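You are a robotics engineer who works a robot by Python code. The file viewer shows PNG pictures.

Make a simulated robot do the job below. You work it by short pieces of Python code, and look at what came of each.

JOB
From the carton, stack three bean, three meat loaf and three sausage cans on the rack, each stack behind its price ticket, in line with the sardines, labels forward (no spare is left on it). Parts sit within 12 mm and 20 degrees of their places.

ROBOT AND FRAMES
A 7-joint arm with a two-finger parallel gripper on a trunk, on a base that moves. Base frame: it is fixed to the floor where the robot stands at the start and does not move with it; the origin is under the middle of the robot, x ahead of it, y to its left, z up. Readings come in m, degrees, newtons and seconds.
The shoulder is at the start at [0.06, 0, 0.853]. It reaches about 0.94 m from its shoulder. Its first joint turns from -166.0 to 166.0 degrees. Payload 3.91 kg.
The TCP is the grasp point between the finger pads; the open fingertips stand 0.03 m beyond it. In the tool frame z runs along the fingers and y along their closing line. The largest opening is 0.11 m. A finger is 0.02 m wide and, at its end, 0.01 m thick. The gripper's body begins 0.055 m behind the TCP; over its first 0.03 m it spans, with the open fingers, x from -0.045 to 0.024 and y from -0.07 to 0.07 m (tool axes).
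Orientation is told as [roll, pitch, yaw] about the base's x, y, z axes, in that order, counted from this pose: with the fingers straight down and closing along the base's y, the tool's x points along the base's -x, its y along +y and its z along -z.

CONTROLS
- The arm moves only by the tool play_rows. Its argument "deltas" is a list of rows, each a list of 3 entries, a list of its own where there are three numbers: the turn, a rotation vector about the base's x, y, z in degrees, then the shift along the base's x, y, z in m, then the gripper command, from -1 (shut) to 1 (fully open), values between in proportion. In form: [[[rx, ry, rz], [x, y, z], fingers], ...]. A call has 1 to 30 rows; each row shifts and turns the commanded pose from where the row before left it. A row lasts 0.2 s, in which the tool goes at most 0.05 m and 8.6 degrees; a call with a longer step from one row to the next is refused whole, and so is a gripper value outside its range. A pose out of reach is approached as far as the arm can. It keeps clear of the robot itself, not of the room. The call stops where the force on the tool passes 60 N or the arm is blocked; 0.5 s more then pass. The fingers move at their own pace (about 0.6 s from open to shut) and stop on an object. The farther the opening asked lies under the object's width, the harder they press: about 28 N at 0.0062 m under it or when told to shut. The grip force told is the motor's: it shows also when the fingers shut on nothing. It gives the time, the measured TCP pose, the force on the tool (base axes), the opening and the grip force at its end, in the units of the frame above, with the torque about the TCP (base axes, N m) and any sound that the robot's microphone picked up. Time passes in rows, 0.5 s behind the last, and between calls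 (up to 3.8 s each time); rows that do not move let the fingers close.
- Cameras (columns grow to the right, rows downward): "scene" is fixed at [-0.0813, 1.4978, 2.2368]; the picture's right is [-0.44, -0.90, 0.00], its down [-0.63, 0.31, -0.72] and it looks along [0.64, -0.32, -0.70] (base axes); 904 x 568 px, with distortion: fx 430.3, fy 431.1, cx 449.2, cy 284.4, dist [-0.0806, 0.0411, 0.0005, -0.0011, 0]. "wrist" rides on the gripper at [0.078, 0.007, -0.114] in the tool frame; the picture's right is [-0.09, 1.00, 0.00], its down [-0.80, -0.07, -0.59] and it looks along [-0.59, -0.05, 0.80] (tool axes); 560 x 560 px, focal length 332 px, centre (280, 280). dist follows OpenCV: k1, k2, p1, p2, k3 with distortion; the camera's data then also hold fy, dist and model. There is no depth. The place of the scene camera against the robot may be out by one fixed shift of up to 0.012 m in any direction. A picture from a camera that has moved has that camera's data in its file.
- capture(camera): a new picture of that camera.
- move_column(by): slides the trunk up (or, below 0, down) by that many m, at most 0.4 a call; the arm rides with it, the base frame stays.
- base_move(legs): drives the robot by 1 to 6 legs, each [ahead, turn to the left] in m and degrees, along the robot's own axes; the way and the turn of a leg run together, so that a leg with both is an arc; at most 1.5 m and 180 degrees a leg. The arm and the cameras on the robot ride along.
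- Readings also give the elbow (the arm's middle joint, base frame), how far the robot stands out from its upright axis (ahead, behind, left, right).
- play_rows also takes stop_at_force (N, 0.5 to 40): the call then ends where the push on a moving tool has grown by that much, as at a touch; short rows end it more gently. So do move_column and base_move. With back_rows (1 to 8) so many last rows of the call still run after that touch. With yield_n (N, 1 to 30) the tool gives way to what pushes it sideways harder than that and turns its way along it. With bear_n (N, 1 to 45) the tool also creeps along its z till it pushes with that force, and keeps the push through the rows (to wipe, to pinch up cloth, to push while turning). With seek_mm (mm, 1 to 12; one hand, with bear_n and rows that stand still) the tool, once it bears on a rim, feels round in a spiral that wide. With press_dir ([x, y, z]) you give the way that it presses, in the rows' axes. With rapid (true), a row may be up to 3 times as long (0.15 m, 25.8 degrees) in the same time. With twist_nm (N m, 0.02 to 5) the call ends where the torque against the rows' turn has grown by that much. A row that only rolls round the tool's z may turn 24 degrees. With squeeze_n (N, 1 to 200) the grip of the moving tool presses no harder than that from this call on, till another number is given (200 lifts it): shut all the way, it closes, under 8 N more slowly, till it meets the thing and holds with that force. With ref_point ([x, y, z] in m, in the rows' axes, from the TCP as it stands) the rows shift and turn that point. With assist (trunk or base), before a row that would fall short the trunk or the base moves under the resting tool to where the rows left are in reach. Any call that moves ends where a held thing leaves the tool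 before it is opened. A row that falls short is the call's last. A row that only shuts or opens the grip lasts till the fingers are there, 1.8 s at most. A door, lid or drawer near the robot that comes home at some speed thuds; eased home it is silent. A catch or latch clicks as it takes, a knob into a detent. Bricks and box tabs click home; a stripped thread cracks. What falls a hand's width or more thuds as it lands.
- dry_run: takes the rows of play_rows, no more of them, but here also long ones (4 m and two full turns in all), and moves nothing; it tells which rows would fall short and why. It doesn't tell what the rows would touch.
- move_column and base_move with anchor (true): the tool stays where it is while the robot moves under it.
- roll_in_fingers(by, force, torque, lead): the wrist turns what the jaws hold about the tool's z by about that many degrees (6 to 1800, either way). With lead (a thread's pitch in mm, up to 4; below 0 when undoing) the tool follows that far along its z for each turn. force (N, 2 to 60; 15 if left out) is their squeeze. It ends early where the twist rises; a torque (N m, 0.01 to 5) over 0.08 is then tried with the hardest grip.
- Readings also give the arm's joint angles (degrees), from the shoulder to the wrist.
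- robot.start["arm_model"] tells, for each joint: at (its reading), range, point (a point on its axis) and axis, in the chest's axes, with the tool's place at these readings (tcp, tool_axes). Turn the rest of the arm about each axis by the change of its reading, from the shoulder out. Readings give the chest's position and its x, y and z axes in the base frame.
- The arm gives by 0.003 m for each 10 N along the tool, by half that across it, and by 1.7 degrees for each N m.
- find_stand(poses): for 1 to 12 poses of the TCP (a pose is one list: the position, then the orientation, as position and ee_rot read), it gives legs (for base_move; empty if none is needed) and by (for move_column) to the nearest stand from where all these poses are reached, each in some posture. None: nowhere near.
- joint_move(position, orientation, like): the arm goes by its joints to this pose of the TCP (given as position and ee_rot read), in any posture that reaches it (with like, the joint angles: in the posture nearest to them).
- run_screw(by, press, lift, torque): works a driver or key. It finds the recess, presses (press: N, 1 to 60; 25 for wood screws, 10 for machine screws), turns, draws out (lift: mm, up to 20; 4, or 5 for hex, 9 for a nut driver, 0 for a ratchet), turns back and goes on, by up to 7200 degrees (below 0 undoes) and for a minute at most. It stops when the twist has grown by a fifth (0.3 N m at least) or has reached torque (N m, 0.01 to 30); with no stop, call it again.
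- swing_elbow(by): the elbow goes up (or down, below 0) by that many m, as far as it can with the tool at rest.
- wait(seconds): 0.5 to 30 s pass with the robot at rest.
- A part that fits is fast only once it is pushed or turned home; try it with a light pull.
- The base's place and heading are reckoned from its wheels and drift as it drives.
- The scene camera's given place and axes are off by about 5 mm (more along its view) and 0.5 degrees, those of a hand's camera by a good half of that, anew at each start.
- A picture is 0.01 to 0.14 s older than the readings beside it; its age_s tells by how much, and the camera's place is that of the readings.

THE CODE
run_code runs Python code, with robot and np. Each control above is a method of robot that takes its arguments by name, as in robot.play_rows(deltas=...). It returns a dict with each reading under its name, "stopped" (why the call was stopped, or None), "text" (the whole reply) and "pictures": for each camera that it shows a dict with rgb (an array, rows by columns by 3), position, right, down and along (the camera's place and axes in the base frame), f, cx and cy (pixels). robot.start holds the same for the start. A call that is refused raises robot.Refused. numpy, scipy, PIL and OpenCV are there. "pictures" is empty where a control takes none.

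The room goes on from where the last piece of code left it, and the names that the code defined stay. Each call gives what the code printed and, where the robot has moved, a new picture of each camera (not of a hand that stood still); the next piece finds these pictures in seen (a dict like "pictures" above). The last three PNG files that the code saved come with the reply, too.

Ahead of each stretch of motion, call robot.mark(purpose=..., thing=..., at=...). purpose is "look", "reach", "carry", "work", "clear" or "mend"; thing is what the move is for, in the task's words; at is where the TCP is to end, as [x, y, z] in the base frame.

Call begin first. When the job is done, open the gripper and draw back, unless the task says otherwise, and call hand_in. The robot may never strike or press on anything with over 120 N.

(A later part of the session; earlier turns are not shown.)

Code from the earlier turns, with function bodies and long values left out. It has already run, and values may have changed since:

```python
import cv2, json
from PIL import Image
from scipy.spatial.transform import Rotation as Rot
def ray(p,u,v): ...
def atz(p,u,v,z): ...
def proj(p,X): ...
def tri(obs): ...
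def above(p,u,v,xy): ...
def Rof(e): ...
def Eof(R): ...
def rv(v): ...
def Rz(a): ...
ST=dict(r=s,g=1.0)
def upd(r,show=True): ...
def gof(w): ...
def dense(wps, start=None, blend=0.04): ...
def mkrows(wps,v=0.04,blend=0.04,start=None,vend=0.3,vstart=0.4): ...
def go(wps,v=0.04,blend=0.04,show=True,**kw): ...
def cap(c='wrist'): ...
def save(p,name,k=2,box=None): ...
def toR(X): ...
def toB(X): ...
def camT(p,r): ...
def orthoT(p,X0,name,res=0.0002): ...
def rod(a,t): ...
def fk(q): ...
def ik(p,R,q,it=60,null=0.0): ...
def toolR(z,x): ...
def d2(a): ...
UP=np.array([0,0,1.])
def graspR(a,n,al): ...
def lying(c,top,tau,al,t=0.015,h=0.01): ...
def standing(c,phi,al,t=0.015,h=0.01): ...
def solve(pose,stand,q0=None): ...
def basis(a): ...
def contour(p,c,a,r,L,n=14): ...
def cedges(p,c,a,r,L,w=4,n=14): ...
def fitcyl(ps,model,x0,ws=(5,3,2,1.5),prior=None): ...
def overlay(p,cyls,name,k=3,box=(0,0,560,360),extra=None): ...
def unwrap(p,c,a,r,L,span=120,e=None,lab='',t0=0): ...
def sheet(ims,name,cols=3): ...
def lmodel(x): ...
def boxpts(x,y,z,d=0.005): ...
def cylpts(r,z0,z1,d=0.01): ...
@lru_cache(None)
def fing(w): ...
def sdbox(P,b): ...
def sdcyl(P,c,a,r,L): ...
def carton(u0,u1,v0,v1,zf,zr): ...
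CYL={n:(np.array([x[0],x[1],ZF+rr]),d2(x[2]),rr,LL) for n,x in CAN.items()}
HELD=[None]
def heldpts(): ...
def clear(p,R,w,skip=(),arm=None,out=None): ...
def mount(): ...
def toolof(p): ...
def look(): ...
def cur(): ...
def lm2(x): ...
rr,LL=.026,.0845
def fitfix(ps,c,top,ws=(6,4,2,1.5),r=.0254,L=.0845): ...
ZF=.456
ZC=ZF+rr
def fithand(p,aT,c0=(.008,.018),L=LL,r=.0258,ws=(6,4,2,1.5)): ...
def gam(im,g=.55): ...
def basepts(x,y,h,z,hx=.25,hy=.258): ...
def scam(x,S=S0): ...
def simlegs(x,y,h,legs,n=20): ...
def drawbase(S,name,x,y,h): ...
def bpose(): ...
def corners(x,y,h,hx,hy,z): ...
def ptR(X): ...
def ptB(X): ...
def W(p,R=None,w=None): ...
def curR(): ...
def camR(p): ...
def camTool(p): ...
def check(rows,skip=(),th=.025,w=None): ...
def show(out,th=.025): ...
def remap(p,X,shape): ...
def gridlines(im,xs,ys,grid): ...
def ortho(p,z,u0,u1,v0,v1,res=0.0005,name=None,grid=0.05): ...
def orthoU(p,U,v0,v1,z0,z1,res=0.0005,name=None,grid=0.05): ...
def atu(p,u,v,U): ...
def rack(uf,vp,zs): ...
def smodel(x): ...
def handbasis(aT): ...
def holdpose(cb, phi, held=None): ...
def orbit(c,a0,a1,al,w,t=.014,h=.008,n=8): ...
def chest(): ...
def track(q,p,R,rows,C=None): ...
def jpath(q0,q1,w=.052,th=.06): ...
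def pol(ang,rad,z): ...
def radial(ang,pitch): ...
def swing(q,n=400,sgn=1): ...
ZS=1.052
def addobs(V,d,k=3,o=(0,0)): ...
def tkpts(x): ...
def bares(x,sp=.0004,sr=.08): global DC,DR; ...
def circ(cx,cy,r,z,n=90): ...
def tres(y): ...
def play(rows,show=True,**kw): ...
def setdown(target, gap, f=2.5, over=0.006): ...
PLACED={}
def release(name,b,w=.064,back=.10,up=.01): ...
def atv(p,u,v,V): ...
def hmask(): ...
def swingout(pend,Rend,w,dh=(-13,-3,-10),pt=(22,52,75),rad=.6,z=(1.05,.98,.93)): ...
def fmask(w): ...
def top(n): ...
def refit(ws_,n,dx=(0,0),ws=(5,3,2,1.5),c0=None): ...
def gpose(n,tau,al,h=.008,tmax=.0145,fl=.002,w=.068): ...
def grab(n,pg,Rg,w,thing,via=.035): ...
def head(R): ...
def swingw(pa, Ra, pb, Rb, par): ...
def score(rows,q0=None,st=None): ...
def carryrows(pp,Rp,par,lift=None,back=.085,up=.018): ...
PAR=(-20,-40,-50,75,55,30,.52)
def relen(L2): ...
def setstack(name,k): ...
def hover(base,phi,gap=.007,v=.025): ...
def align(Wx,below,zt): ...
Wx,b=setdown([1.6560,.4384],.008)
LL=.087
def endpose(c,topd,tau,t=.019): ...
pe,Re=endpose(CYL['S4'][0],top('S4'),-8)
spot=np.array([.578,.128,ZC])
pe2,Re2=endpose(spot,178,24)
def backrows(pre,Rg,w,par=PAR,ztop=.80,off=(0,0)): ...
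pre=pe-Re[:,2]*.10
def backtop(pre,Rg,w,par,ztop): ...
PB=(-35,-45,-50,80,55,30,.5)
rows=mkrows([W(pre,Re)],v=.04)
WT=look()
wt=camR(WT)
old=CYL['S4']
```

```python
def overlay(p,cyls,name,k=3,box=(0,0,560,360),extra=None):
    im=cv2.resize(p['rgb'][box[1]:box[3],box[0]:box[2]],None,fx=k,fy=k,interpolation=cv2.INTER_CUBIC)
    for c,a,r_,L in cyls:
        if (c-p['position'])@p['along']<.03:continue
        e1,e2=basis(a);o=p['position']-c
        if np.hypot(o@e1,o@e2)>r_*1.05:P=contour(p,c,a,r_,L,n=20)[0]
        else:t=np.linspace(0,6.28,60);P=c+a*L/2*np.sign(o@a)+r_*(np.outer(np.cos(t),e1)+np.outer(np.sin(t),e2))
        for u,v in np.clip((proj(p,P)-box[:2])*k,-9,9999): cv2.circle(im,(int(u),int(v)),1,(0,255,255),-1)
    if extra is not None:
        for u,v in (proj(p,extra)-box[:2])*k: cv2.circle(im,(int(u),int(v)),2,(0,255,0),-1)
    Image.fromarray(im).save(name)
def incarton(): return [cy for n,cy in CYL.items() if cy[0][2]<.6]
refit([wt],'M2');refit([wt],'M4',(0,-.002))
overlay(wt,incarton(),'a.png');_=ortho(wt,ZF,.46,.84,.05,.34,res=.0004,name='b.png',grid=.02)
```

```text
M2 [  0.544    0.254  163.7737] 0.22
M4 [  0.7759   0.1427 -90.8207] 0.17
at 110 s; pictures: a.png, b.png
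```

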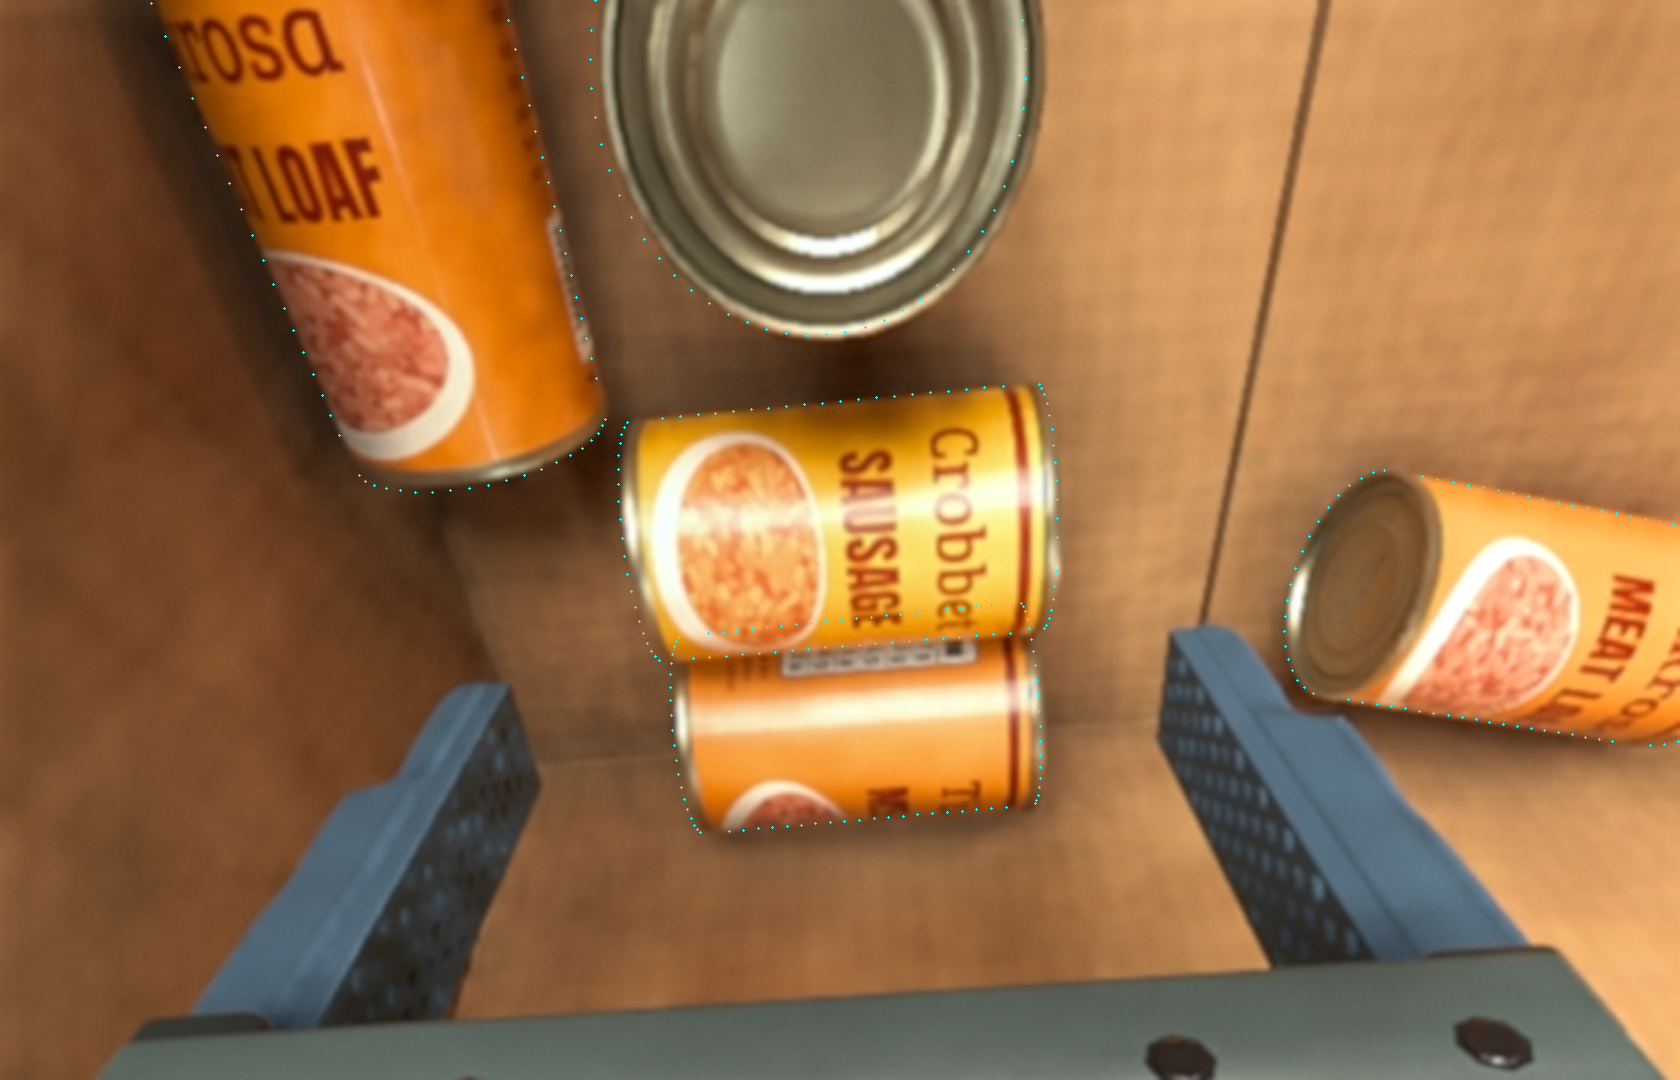

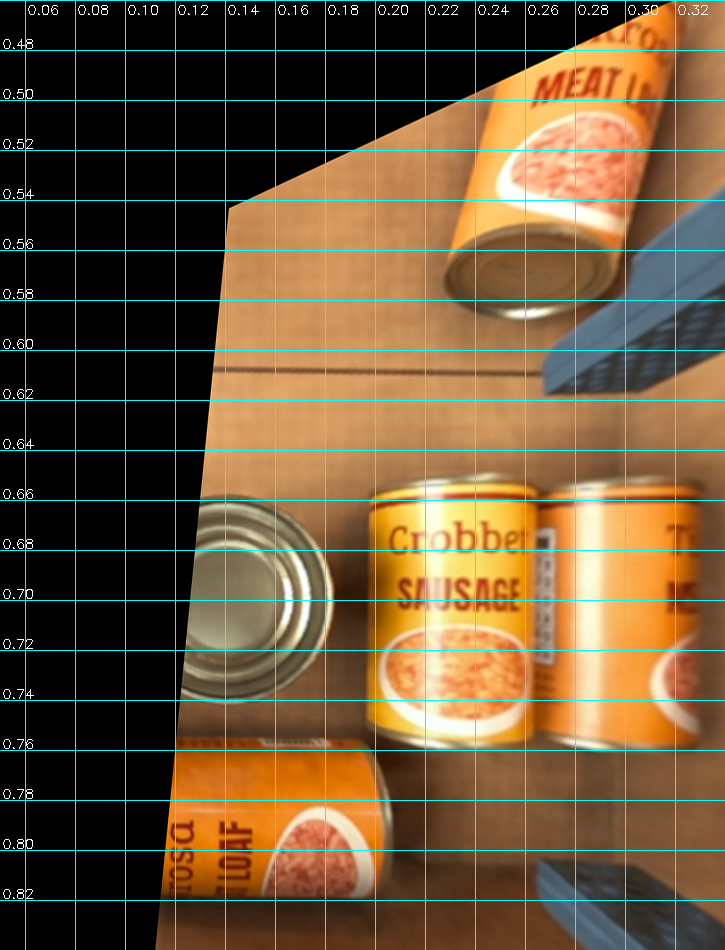

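```python
CYL['M3']=(np.array([.699,.129,ZF+LL/2]),UP,rr,LL)
pe,Re=endpose(CYL['S4'][0],top('S4'),-8,t=.02)
rows=mkrows([W(pe-Re[:,2]*.04,Re),W(pe,Re)],blend=.015,v=.025,vend=.2);check(rows,th=.025)
play(rows,False);look();p,R=curR();print('err',p-pe,ST['r']['ft_force'],ST['r']['joint angles'])
if np.linalg.norm(ST['r']['ft_force'])<5:
    r=play([[[0,0,0],[0,0,0],-1]]);WU=look();p,R=curR();wu=camR(WU);wu['mask']=fmask(.087);refit([wu],'S4',ws=(3,2,1.5))
    cE=R.T@(CYL['S4'][0]-p);print(cE,R.T@CYL['S4'][1]);overlay(wu,incarton(),'a.png')
```

```text
clear mm: fing-floor 4.8, fing-S4 6.4, fing-M4 14.1, fing-M5 18.5, body-M3 24.8
  rows 7 q end [-91.  68. -10. 111.  33.   2.  53.] min [-98.  54. -16. 111.  33.   2.  53.] max [-91.  68. -10. 119.  33.   9.  55.] err 0.0
err [-0.0007  0.0009 -0.0012] [-0.8, -0.7, 0.4] [-91.3, 67.6, -9.9, 110.7, 33.4, 1.9, 53.1]
{'stopped': None, 'time': 112.3, 'position': [0.7519, 0.0478, 0.4916], 'ee_rot': [-0.1, -8.1, 80.4], 'ft_force': [0.8, -0.5, 1.1], 'moment': [0.03, -0.02, -0.01], 'opening': 0.0859, 'gripper_force': 28.1, 'joint angles': [-91.3, 67.6, -9.8, 110.8, 33.4, 1.8, 53.1], 'elbow': [0.7838, -0.0471, 1.0383]}
S4 [  0.7041   0.2156 179.2796] 0.05
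[-0.0003 -0.0007  0.009 ] [ 0.0002  1.     -0.0002]
at 112 s; pictures: scene, wrist, a.png
```

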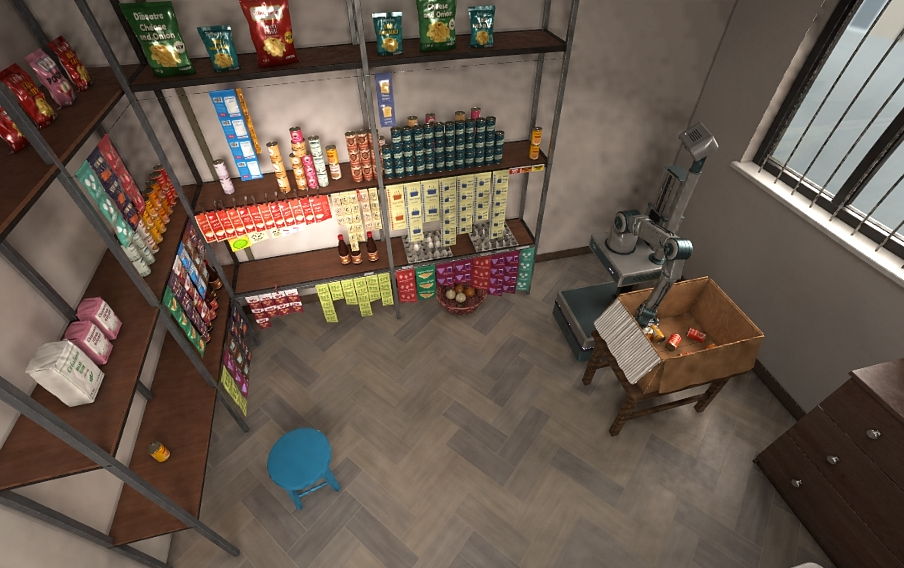

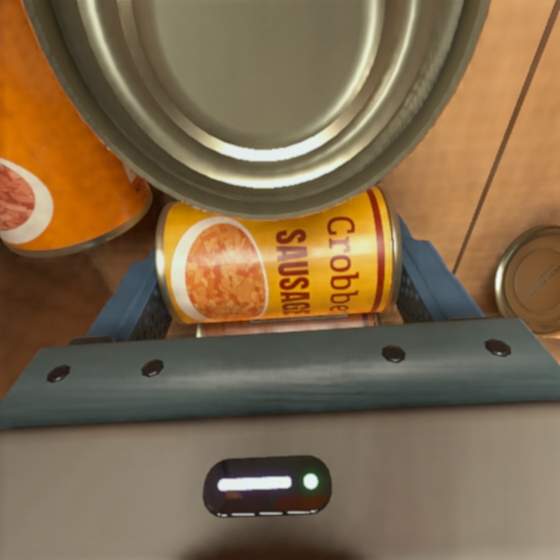

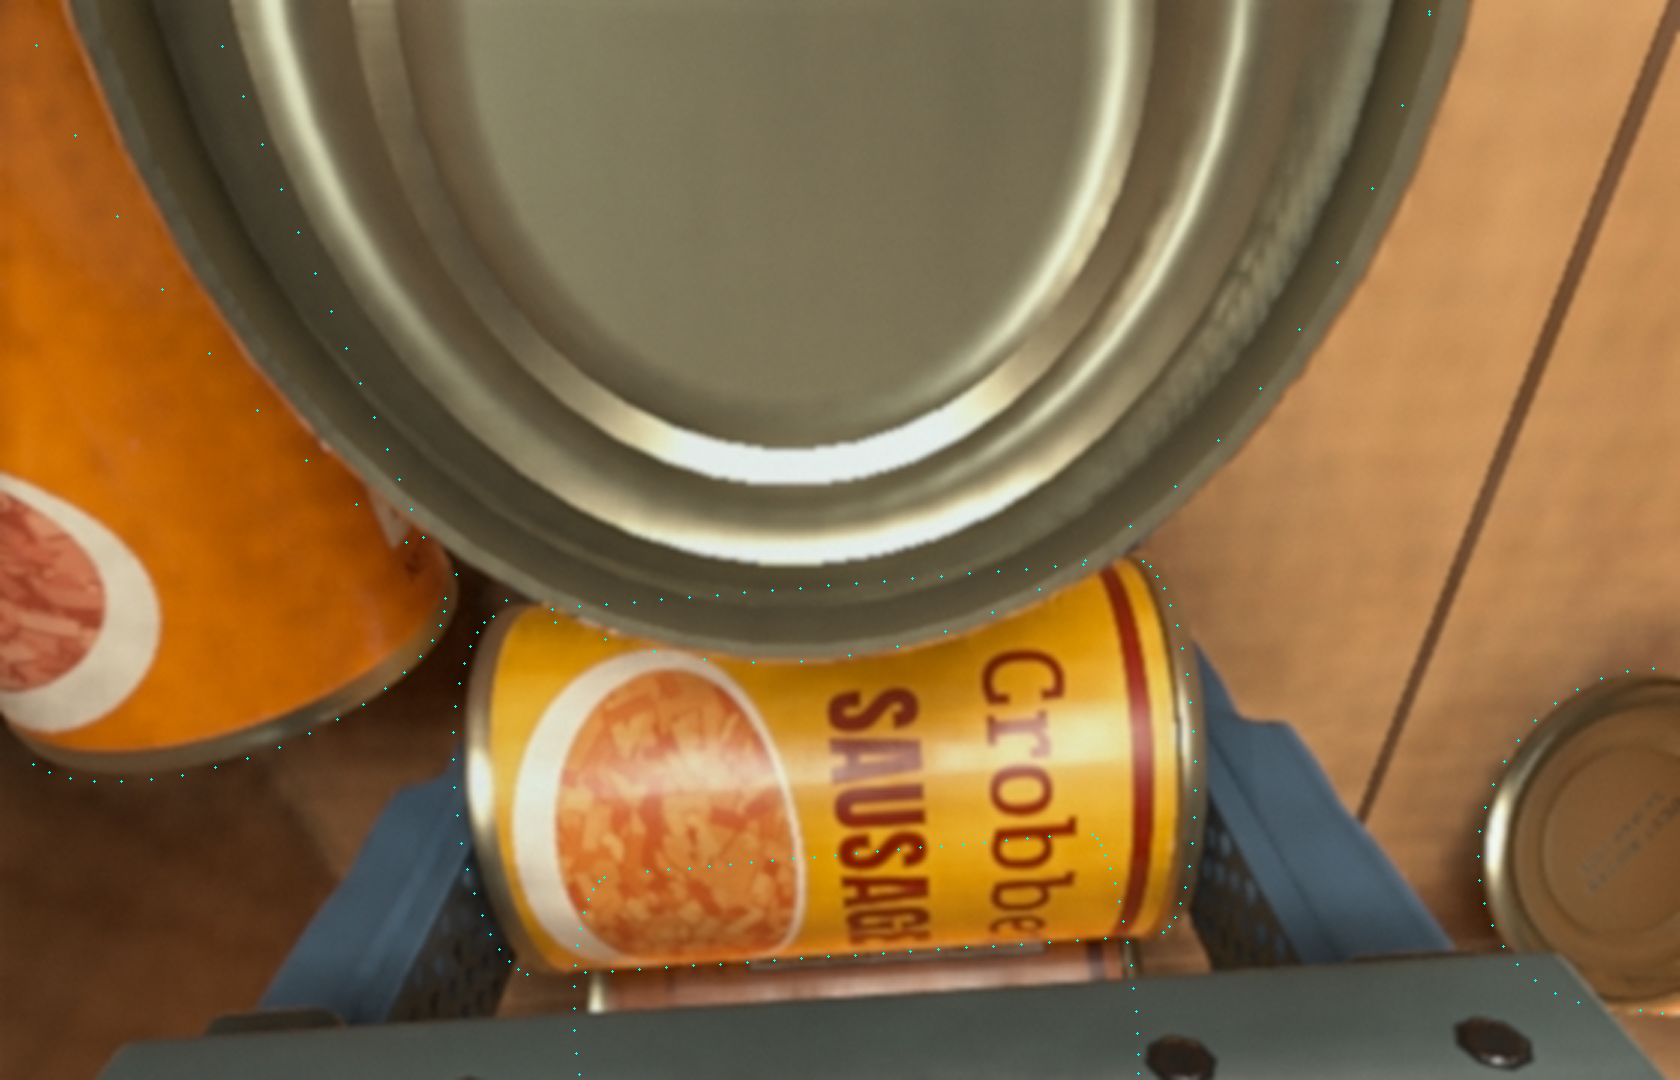

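```python
LL=.0862
def heldpts():
    c,a,r,L=HELD[0];e=np.cross(a,[0,0,1.]);e/=np.linalg.norm(e);f=np.cross(a,e);P=cylpts(r,-L/2,L/2,L/6);return c+P[:,:1]*e+P[:,1:2]*f+P[:,2:]*a
CYL['M3']=(np.array([.6982,.129,ZF+LL/2]),UP,rr,LL)
HELD[0]=(cE*[1,0,1],np.array([0,1.,0]),rr,LL);del CYL['S4']
p,R=curR();spot=np.array([.578,.126,ZC]);_,Re2=endpose(spot,179,24);pe2=spot-Re2@HELD[0][0]
Rmid=endpose(spot,179,6)[1]
rows=mkrows([W(p+[0,-.005,.03]),W(p+[-.02,-.008,.085]),W([.60,.175,.57],Rmid),W(pe2+[0,0,.04],Re2),W(pe2+[0,0,.007],Re2)],blend=.03,v=.035,vend=.2);check(rows,th=.03,w=.086)
print(robot.dry_run(deltas=rows)['text'])
```

```text
clear mm: can-M5 2.9, can-M4 5.1, can-floor 7.0, fing-floor 9.8, fing-M4 14.7, fing-M5 16.5, can-M3 17.5, fing-M3 22.0, wrist-left 23.4, body-M3 27.7
  rows 11 q end [-78.  75.   5.  83.  37.  32.  46.] min [-97.  58. -16.  83.  33.   2.  46.] max [-78.  75.   5. 114.  37.  33.  55.] err 0.0
every row is in reach
at 112 s; pictures: scene, wrist
```

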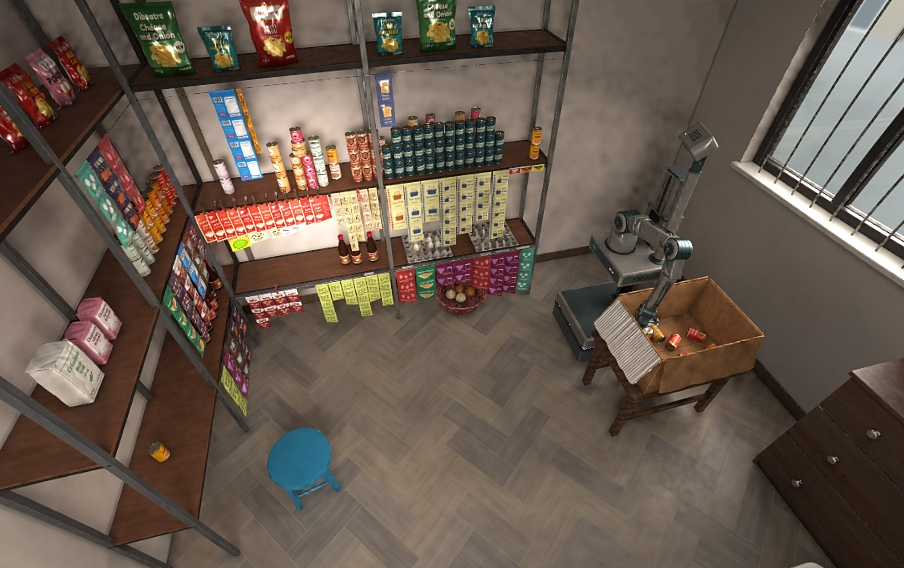

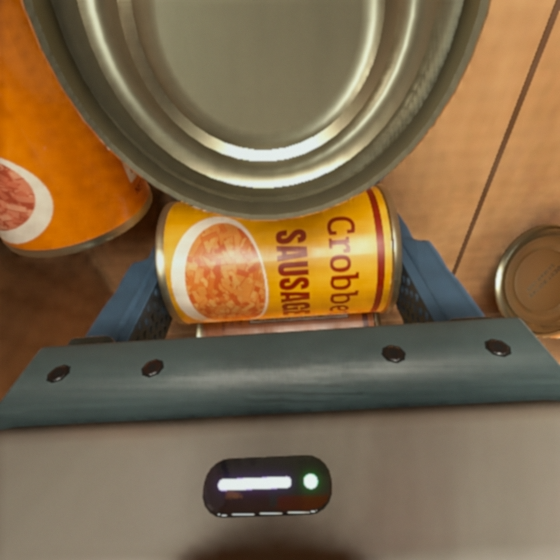

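```python
robot.mark(purpose="carry",thing="sausage can (to a free spot in the carton, for a side grip)",at=ptB(pe2).tolist())
play(rows,False);look();p0,_=curR();print(p0-pe2,ST['r']['ft_force'],ST['r']['opening'])
r=play([[[0,0,0],[0,0,-.002],-1]]*2+[[[0,0,0],[0,0,-.001],-1]]*8,False,stop_at_force=2)
look();p,R=curR();c=p+R@HELD[0][0];print('can',c,r['ft_force'])
if abs(c[2]-ZC)<.003:
    CYL['S4']=(np.r_[c[:2],ZC],R@HELD[0][1]*[1,1,0],rr,LL);HELD[0]=None;ST['g']=gof(.102)
    pg,Rg,t=gpose('S4',0,10,w=.066)
    rows=[[[0,0,0],[0,0,0],gof(.102)]]+mkrows([W(p-R[:,2]*.06,R),W(pg-Rg[:,2]*.085+[0,.005,0],Rot.from_matrix(np.array([R,Rg])).mean([1,2]).as_matrix(),.08),W(pg-Rg[:,2]*.07,Rg,.066)],blend=.03,v=.04);check(rows)
    robot.mark(purpose="reach",thing="sausage can",at=ptB(pg).tolist())
    play(rows,False);WV=look();wv=camR(WV);wv['mask']=fmask(.066);refit([wv],'S4');overlay(wv,incarton(),'a.png');sheet([unwrap(wv,*CYL['S4'][:2],.0255,LL)],'b.png',1)
```

```text
[-0.0008 -0.0002  0.0075] [-0.6, -0.8, -2.6] 0.0859
STOP: stopped in row 8: the force on the tool changed by as much as was asked; the commanded pose now lies on the row's line, as far along as the tool got
can [0.5774 0.1256 0.4827] [-0.3, 0.8, -1.3]
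  clear mm: fing-floor 3.4, wrist-left 4.8, fing-S4 7.7, fore-left 19.7
  rows 18 q end [-88.  68.   4.  78.  -6.  45.   4.] min [-88.  68.   2.  76.  -6.  32.   4.] max [-77.  75.   4.  86.  38.  48.  45.] err 0.0
S4 [  0.5779   0.1292 179.0437] 0.47
at 122 s; pictures: scene, wrist, a.png, b.png
```

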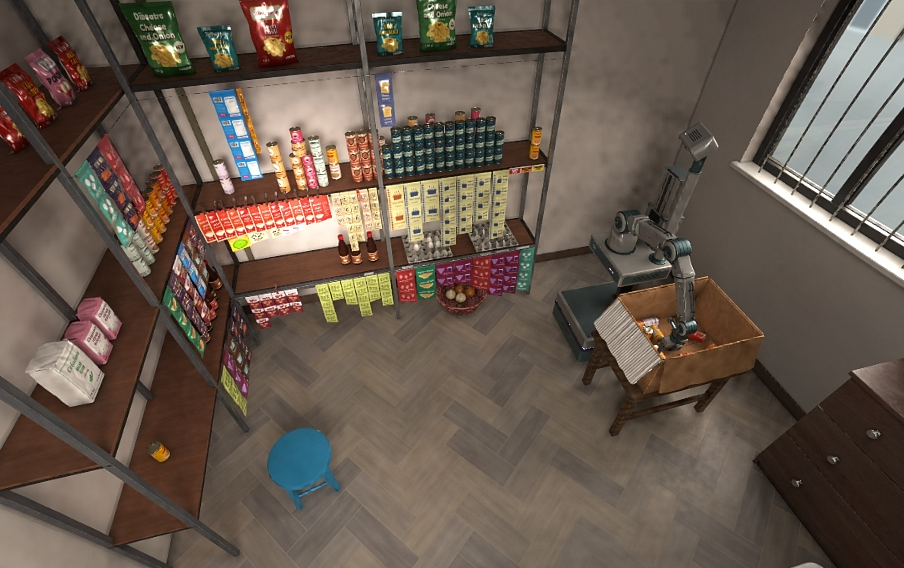

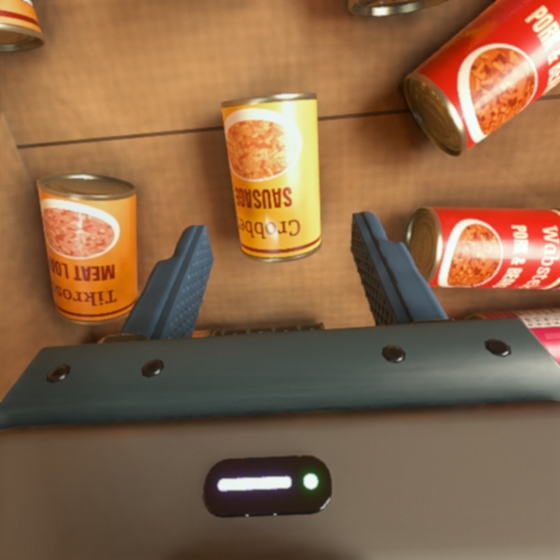

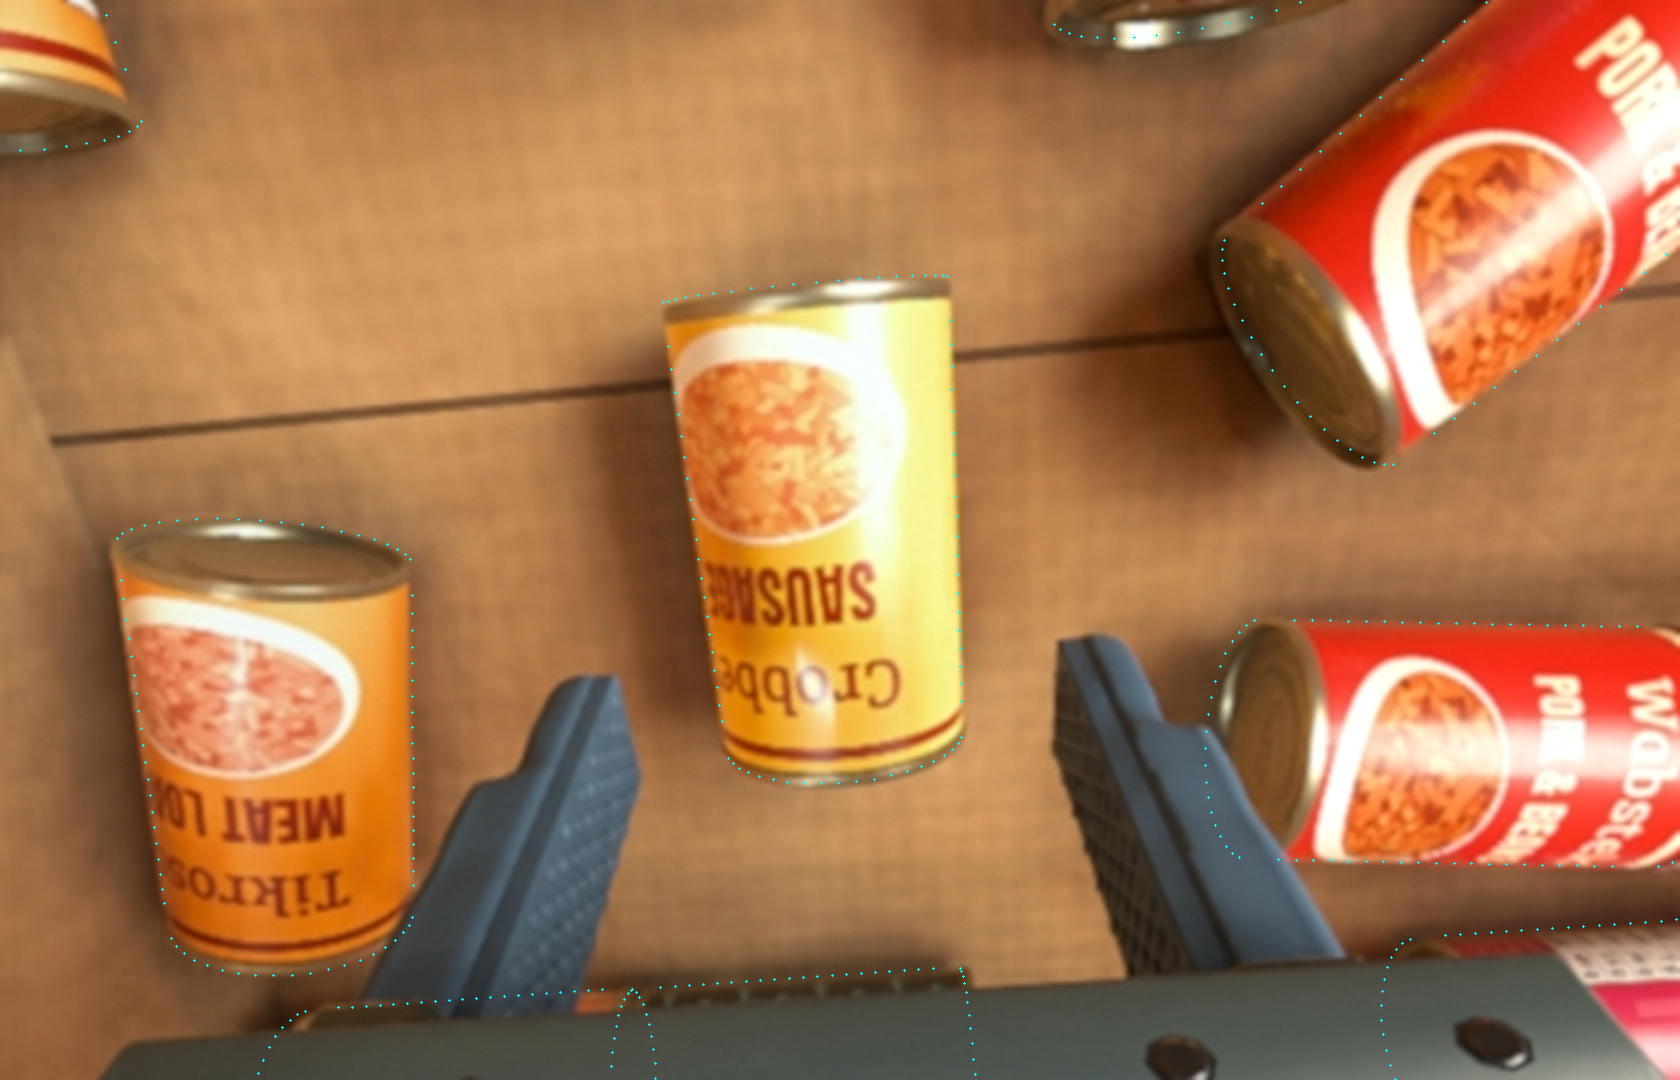

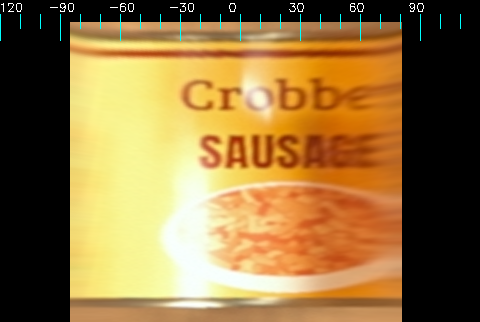

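```python
refit([wv],'M2');refit([wv],'B1');refit([wv],'B3')
WV=look();wv=camR(WV);wv['mask']=fmask(.066);refit([wv],'S4')
pg,Rg,t=gpose('S4',4,10,w=.066);print(t)
WW=grab('S4',pg,Rg,.066,'sausage can')
```

```text
M2 [  0.5448   0.2547 164.201 ] 0.24
B1 [  0.5198  -0.0027 -96.4918] 0.03
B3 [  0.6276   0.002  -55.3666] 0.04
S4 [  0.5779   0.1294 178.9163] 0.47
0.0145
  clear mm: fing-S4 7.0, fing-floor 7.0
  rows 6 q end [-86.  76.   6.  75.  -3.  40.  -1.] min [-89.  69.   3.  75.  -3.  40.  -1.] max [-86.  76.   6.  78.  -3.  44.   1.] err 0.0
err [ 0.0002 -0.0028 -0.0006] F [-0.1, -0.1, -0.4]
opening 0.052 27.8 F [-0.3, 0.4, 0.0]
axis in tool [-0.985   0.0043 -0.1727] pred c [ 0.0077 -0.0028  0.016 ]
fit c [0.0074 0.0004 0.0149] 0.19
at 124 s; pictures: scene, wrist, a.png, b.png
```

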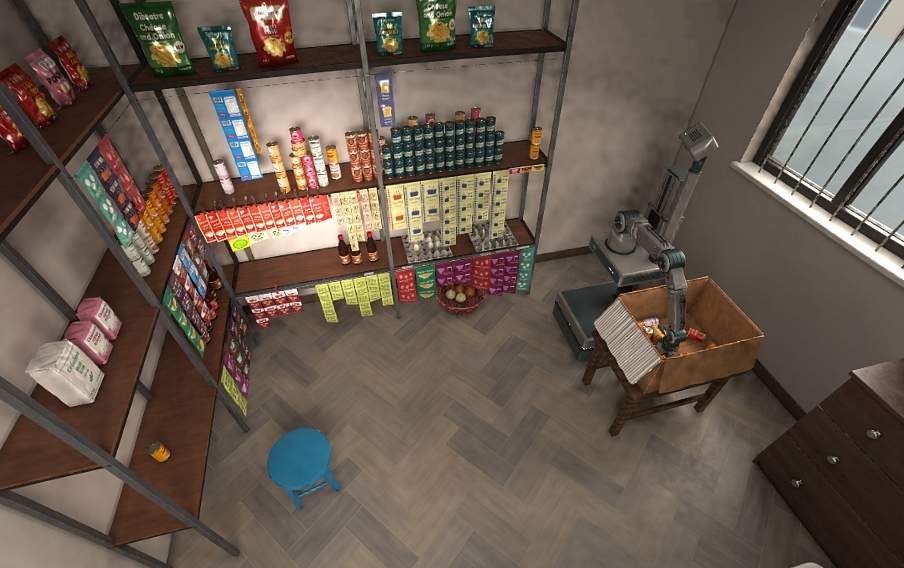

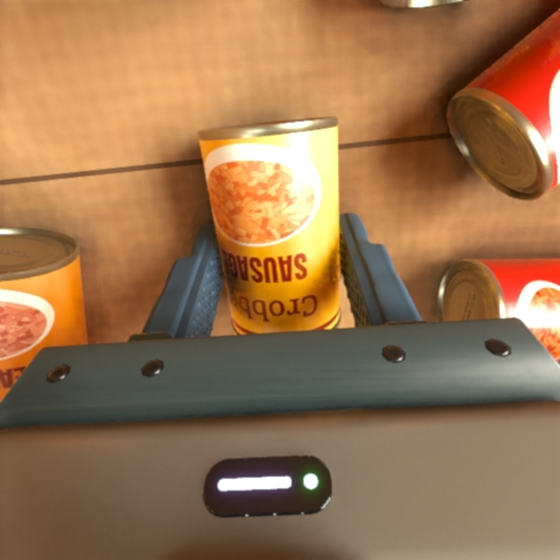

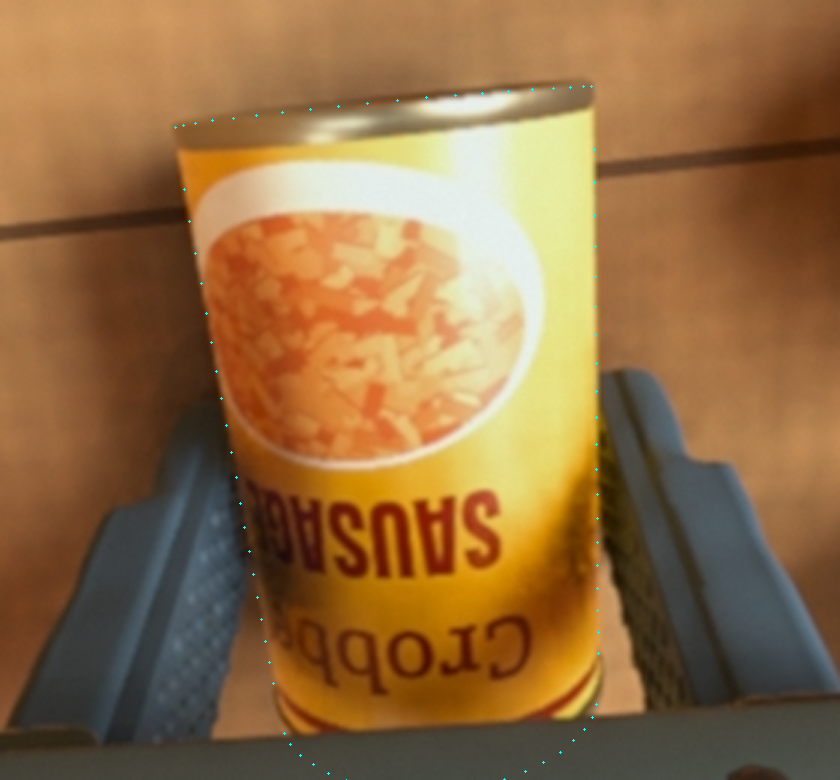

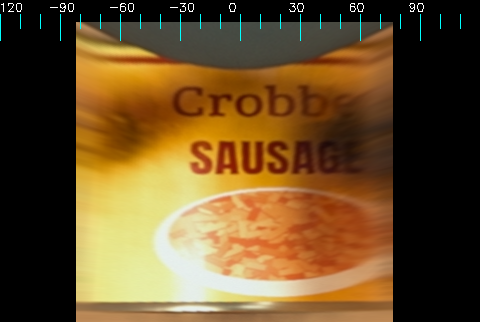

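```python
PLACED['sausage can 2'][2]=ZS+LL;setstack('sausage can 1',1);setstack('sausage can 2',2)
pp,Rp=holdpose(np.r_[1.6560,.4377,ZS+2*LL],-20)
for par in(PAR,(-10,-30,-50,75,55,30,.52)):
    rows=carryrows(pp,Rp,par);print(par,score(rows))
rows=carryrows(pp,Rp,PAR);out=check(rows,th=.04);t=robot.dry_run(deltas=rows[:30])['text'];print(t)
def arrive(rows,thing,pp):
    robot.mark(purpose="carry",thing=thing,at=ptB(pp).tolist())
    play(rows);Wx=look();w=camR(Wx)
    cy,e,q=fithand(Wx,HELD[0][1],c0=HELD[0][0][[0,2]],L=LL,ws=(3,2,1.5));print(cy[0],HELD[0][0],e)
    HELD[0]=((HELD[0][0]+cy[0]*[1,0,1])/2,)+HELD[0][1:]
    p,R=curR();overlay(w,[c for n,c in CYL.items() if c[0][2]>1]+[(p+R@cy[0],R@cy[1],rr,LL)],'a.png');return Wx
if t.startswith('every') and min(out.values())>.008: WX=arrive(rows,'sausage can',pp)
```

```text
(-20, -40, -50, 75, 55, 30, 0.52) {'n': 36, 'end': array([-11.,  27., -64.,  71., -51.,  62.,  78.]), 'margin': 43, 'step': np.float64(3.1), 'travel': 500, 'err': np.float64(0.0)}
(-10, -30, -50, 75, 55, 30, 0.52) {'n': 36, 'end': array([ -9.,  26., -61.,  71., -53.,  63.,  79.]), 'margin': 41, 'step': np.float64(3.2), 'travel': 510, 'err': np.float64(0.0)}
  clear mm: can-floor 14.0, fing-floor 19.5, can-sausage can 2 37.9, fing-post 38.8
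  rows 36 q end [-11.  27. -64.  71. -51.  62.  78.] min [-87.   4. -64.  71. -54.  40.  -3.] max [-11.  74.   6. 104.   0.  66.  78.] err 0.0
every row is in reach
{'stopped': None, 'time': 132.3, 'position': [1.6415, 0.1666, 1.2961], 'ee_rot': [-2.2, -80.0, -27.0], 'ft_force': [0.5, 0.0, -1.7], 'moment': [0.0, 0.0, -0.02], 'opening': 0.052, 'gripper_force': 28.3, 'joint angles': [-12.3, 29.3, -69.6, 70.4, -46.3, 60.3, 74.9], 'elbow': [1.173, 0.085, 1.2547]}
[0.008  0.0003 0.0158] [0.0074 0.     0.0149] 0.1312561218347258
at 132 s; pictures: scene, wrist, a.png
```

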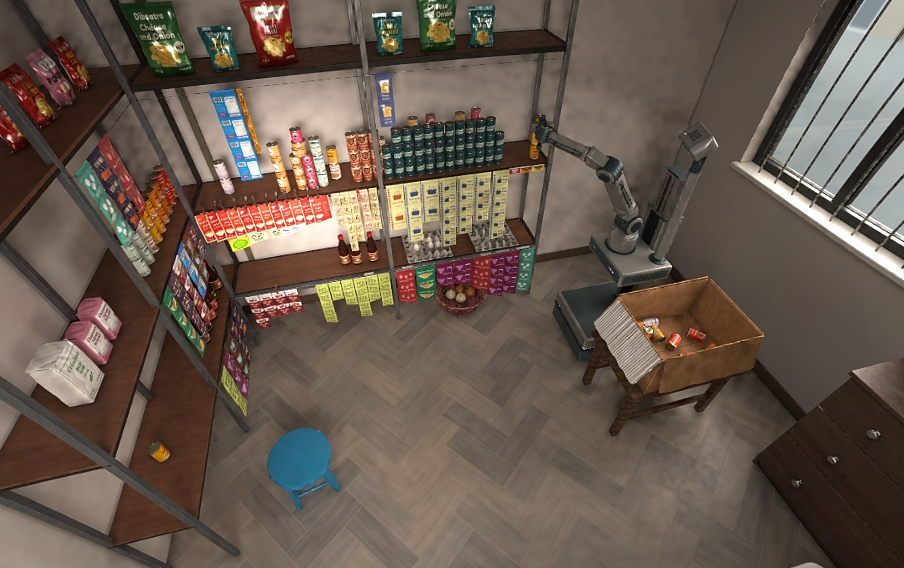

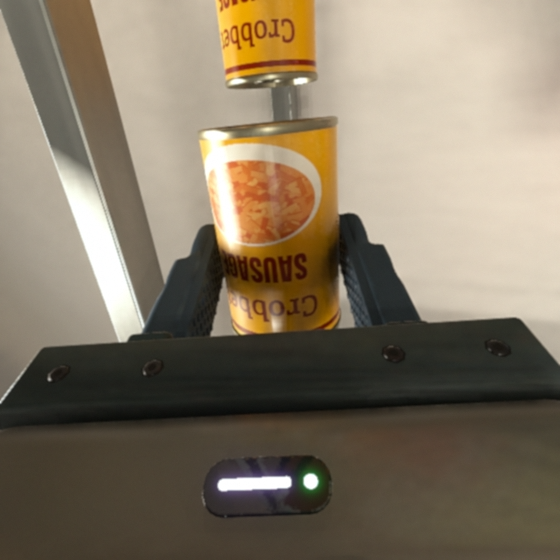

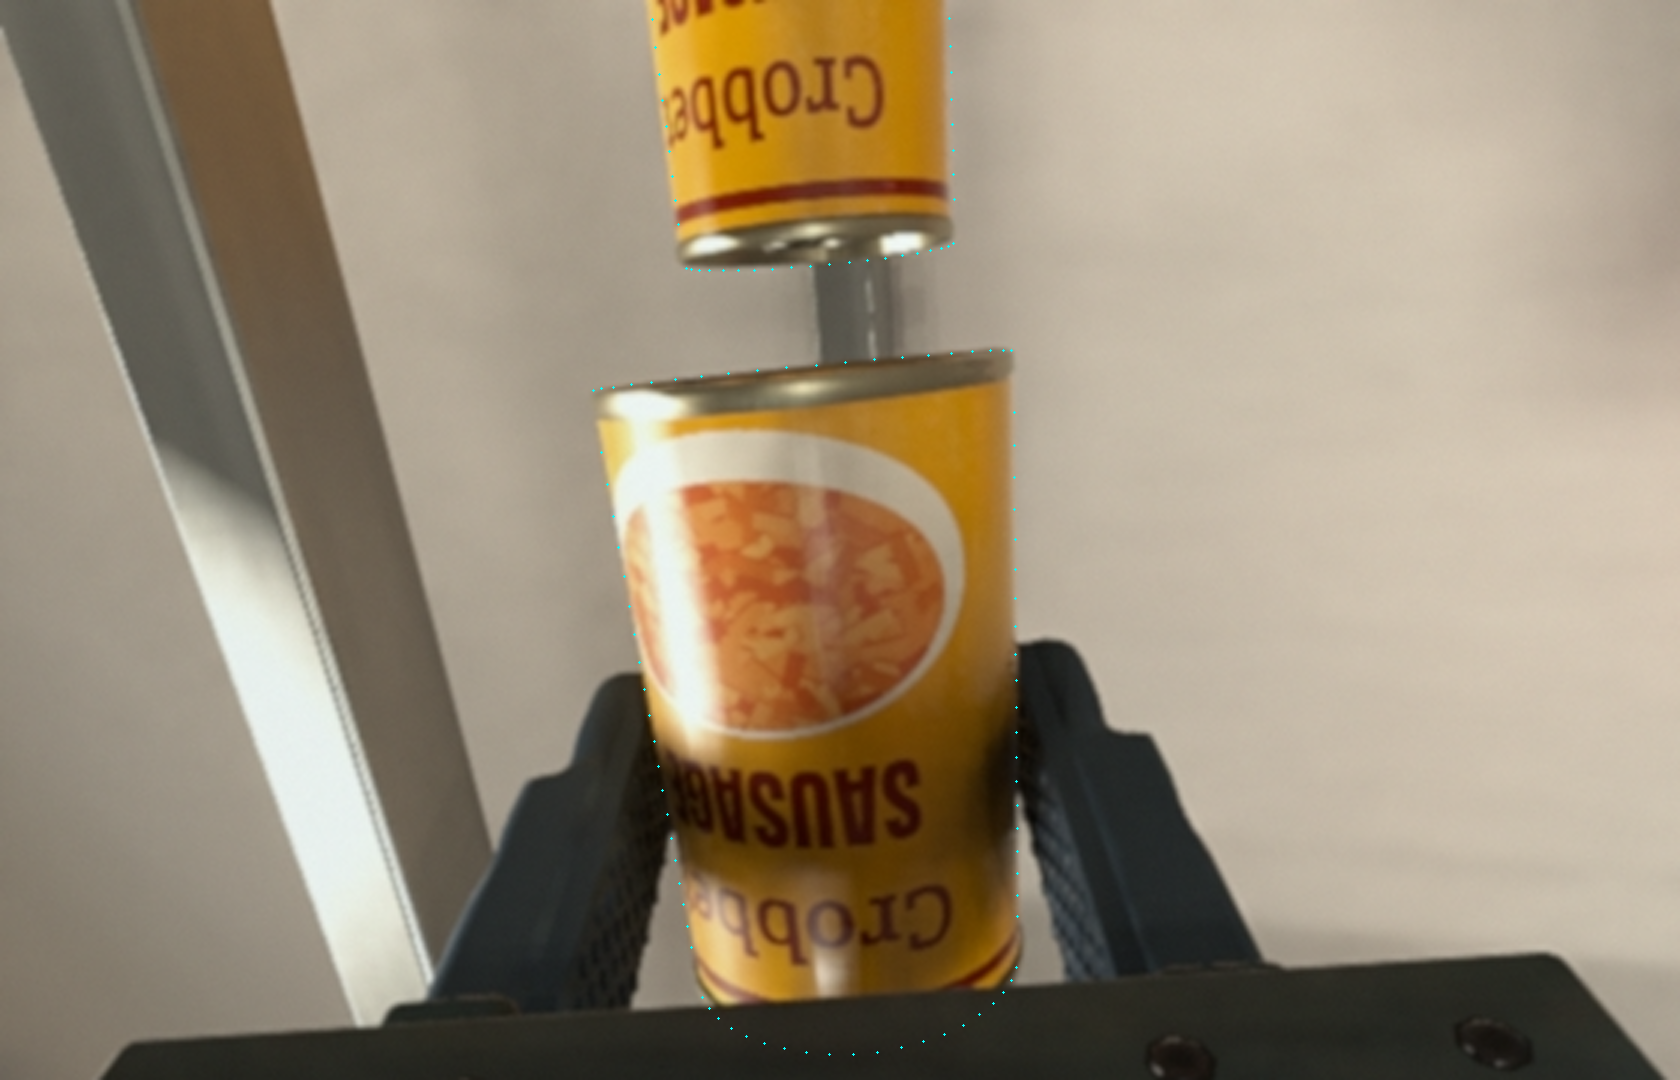

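```python
WY=hover(np.r_[1.6560,.4377,ZS+2*LL],-20);hb,y=align(WY,'sausage can 2',ZS+2*LL)
```

```text
clear mm: can-sausage can 2 7.0
  rows 6 q end [  2.  32. -65.  67. -42.  52.  72.] min [-12.  29. -69.  67. -46.  52.  72.] max [  2.  32. -65.  70. -42.  60.  75.] err 0.0
err [-0.0008  0.0016  0.0004] F [0.2, 0.2, -2.1] rot err [ 0.0236 -0.234   0.1994]
held base [1.656  0.4396 1.2316] 0.18 lower top [1.6563 0.4361 1.2246] 0.09 placed [1.6562 0.4373 1.1382]
at 134 s; pictures: scene, wrist, a.png
```

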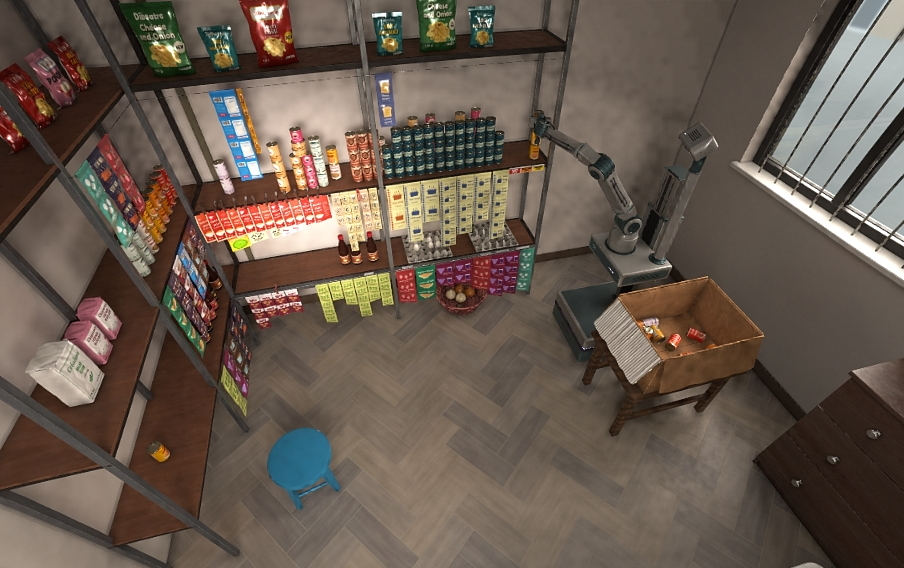

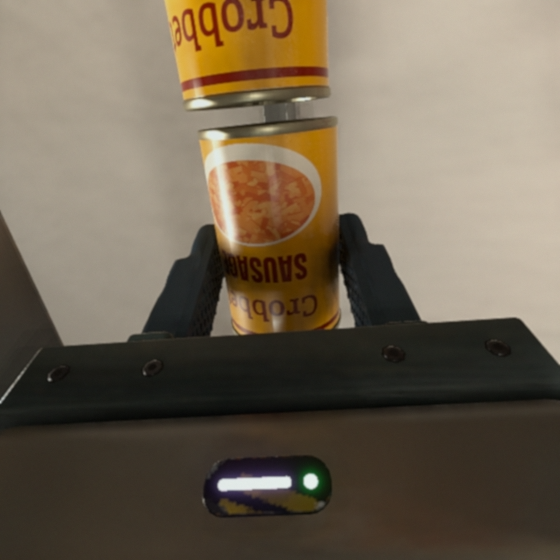

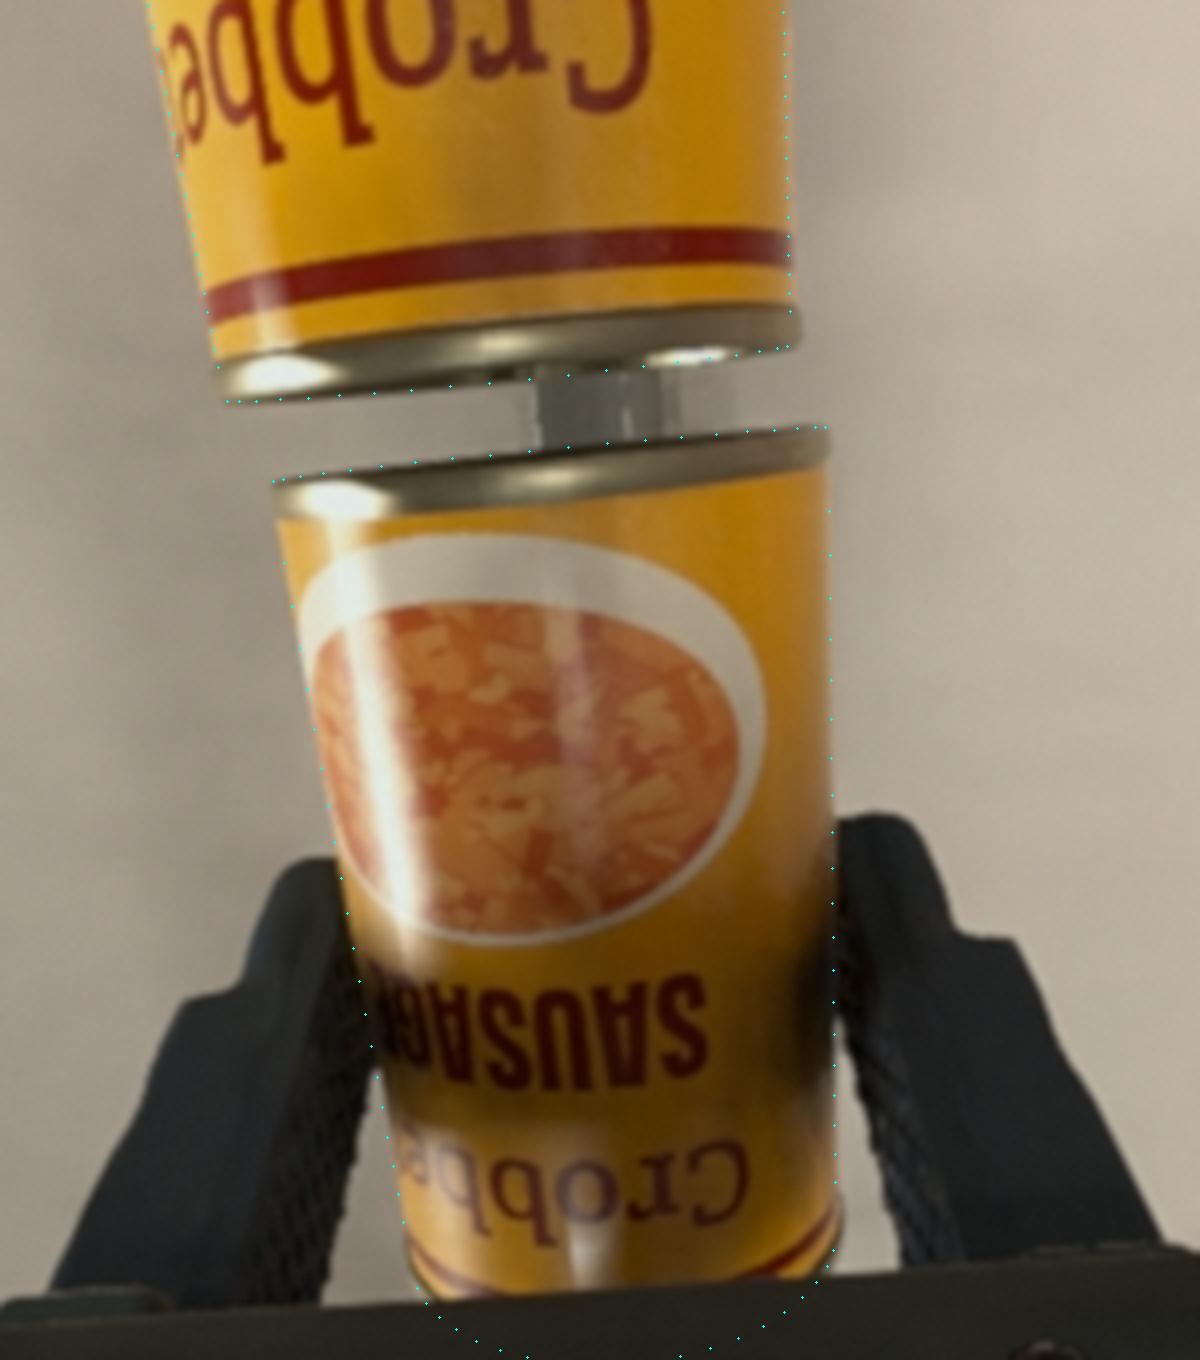

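```python
def stackon(name,target,gap,zexp,w=.064,back=.09):
    Wx,b=setdown(target,gap);save(Wx,'b.png',3,(130,10,430,350))
    if abs(b[2]-zexp)<.003 and np.linalg.norm(b[:2]-np.array(target))<.004:
        Wy=release(name,b,w=w,back=back);save(Wy,'a.png',3,(0,0,560,360));return Wy
    print('NOT RELEASED')
WZ=stackon('sausage can 3',[1.6558,.4372],.007,ZS+2*LL)
```

```text
STOP: stopped in row 7: the force on the tool changed by as much as was asked; the commanded pose now lies on the row's line, as far along as the tool got
F [0.3, 0.3, 0.4] M [0.02, 0.01, 0.0] down 0.0071 base [1.6561 0.437  1.2248] axis [-0.0055 -0.0005  1.    ]
  clear mm: fing-sausage can 3 5.9
  rows 6 q end [-15.  29. -71.  73. -47.  59.  77.] min [-15.  29. -71.  69. -47.  51.  74.] max [  1.  32. -66.  73. -43.  59.  77.] err 0.0
F [-0.7, 0.1, 0.4] 0.0639 [-14.8, 29.3, -71.3, 73.1, -47.2, 59.0, 77.3]
at 138 s; pictures: scene, wrist, b.png, a.png
```

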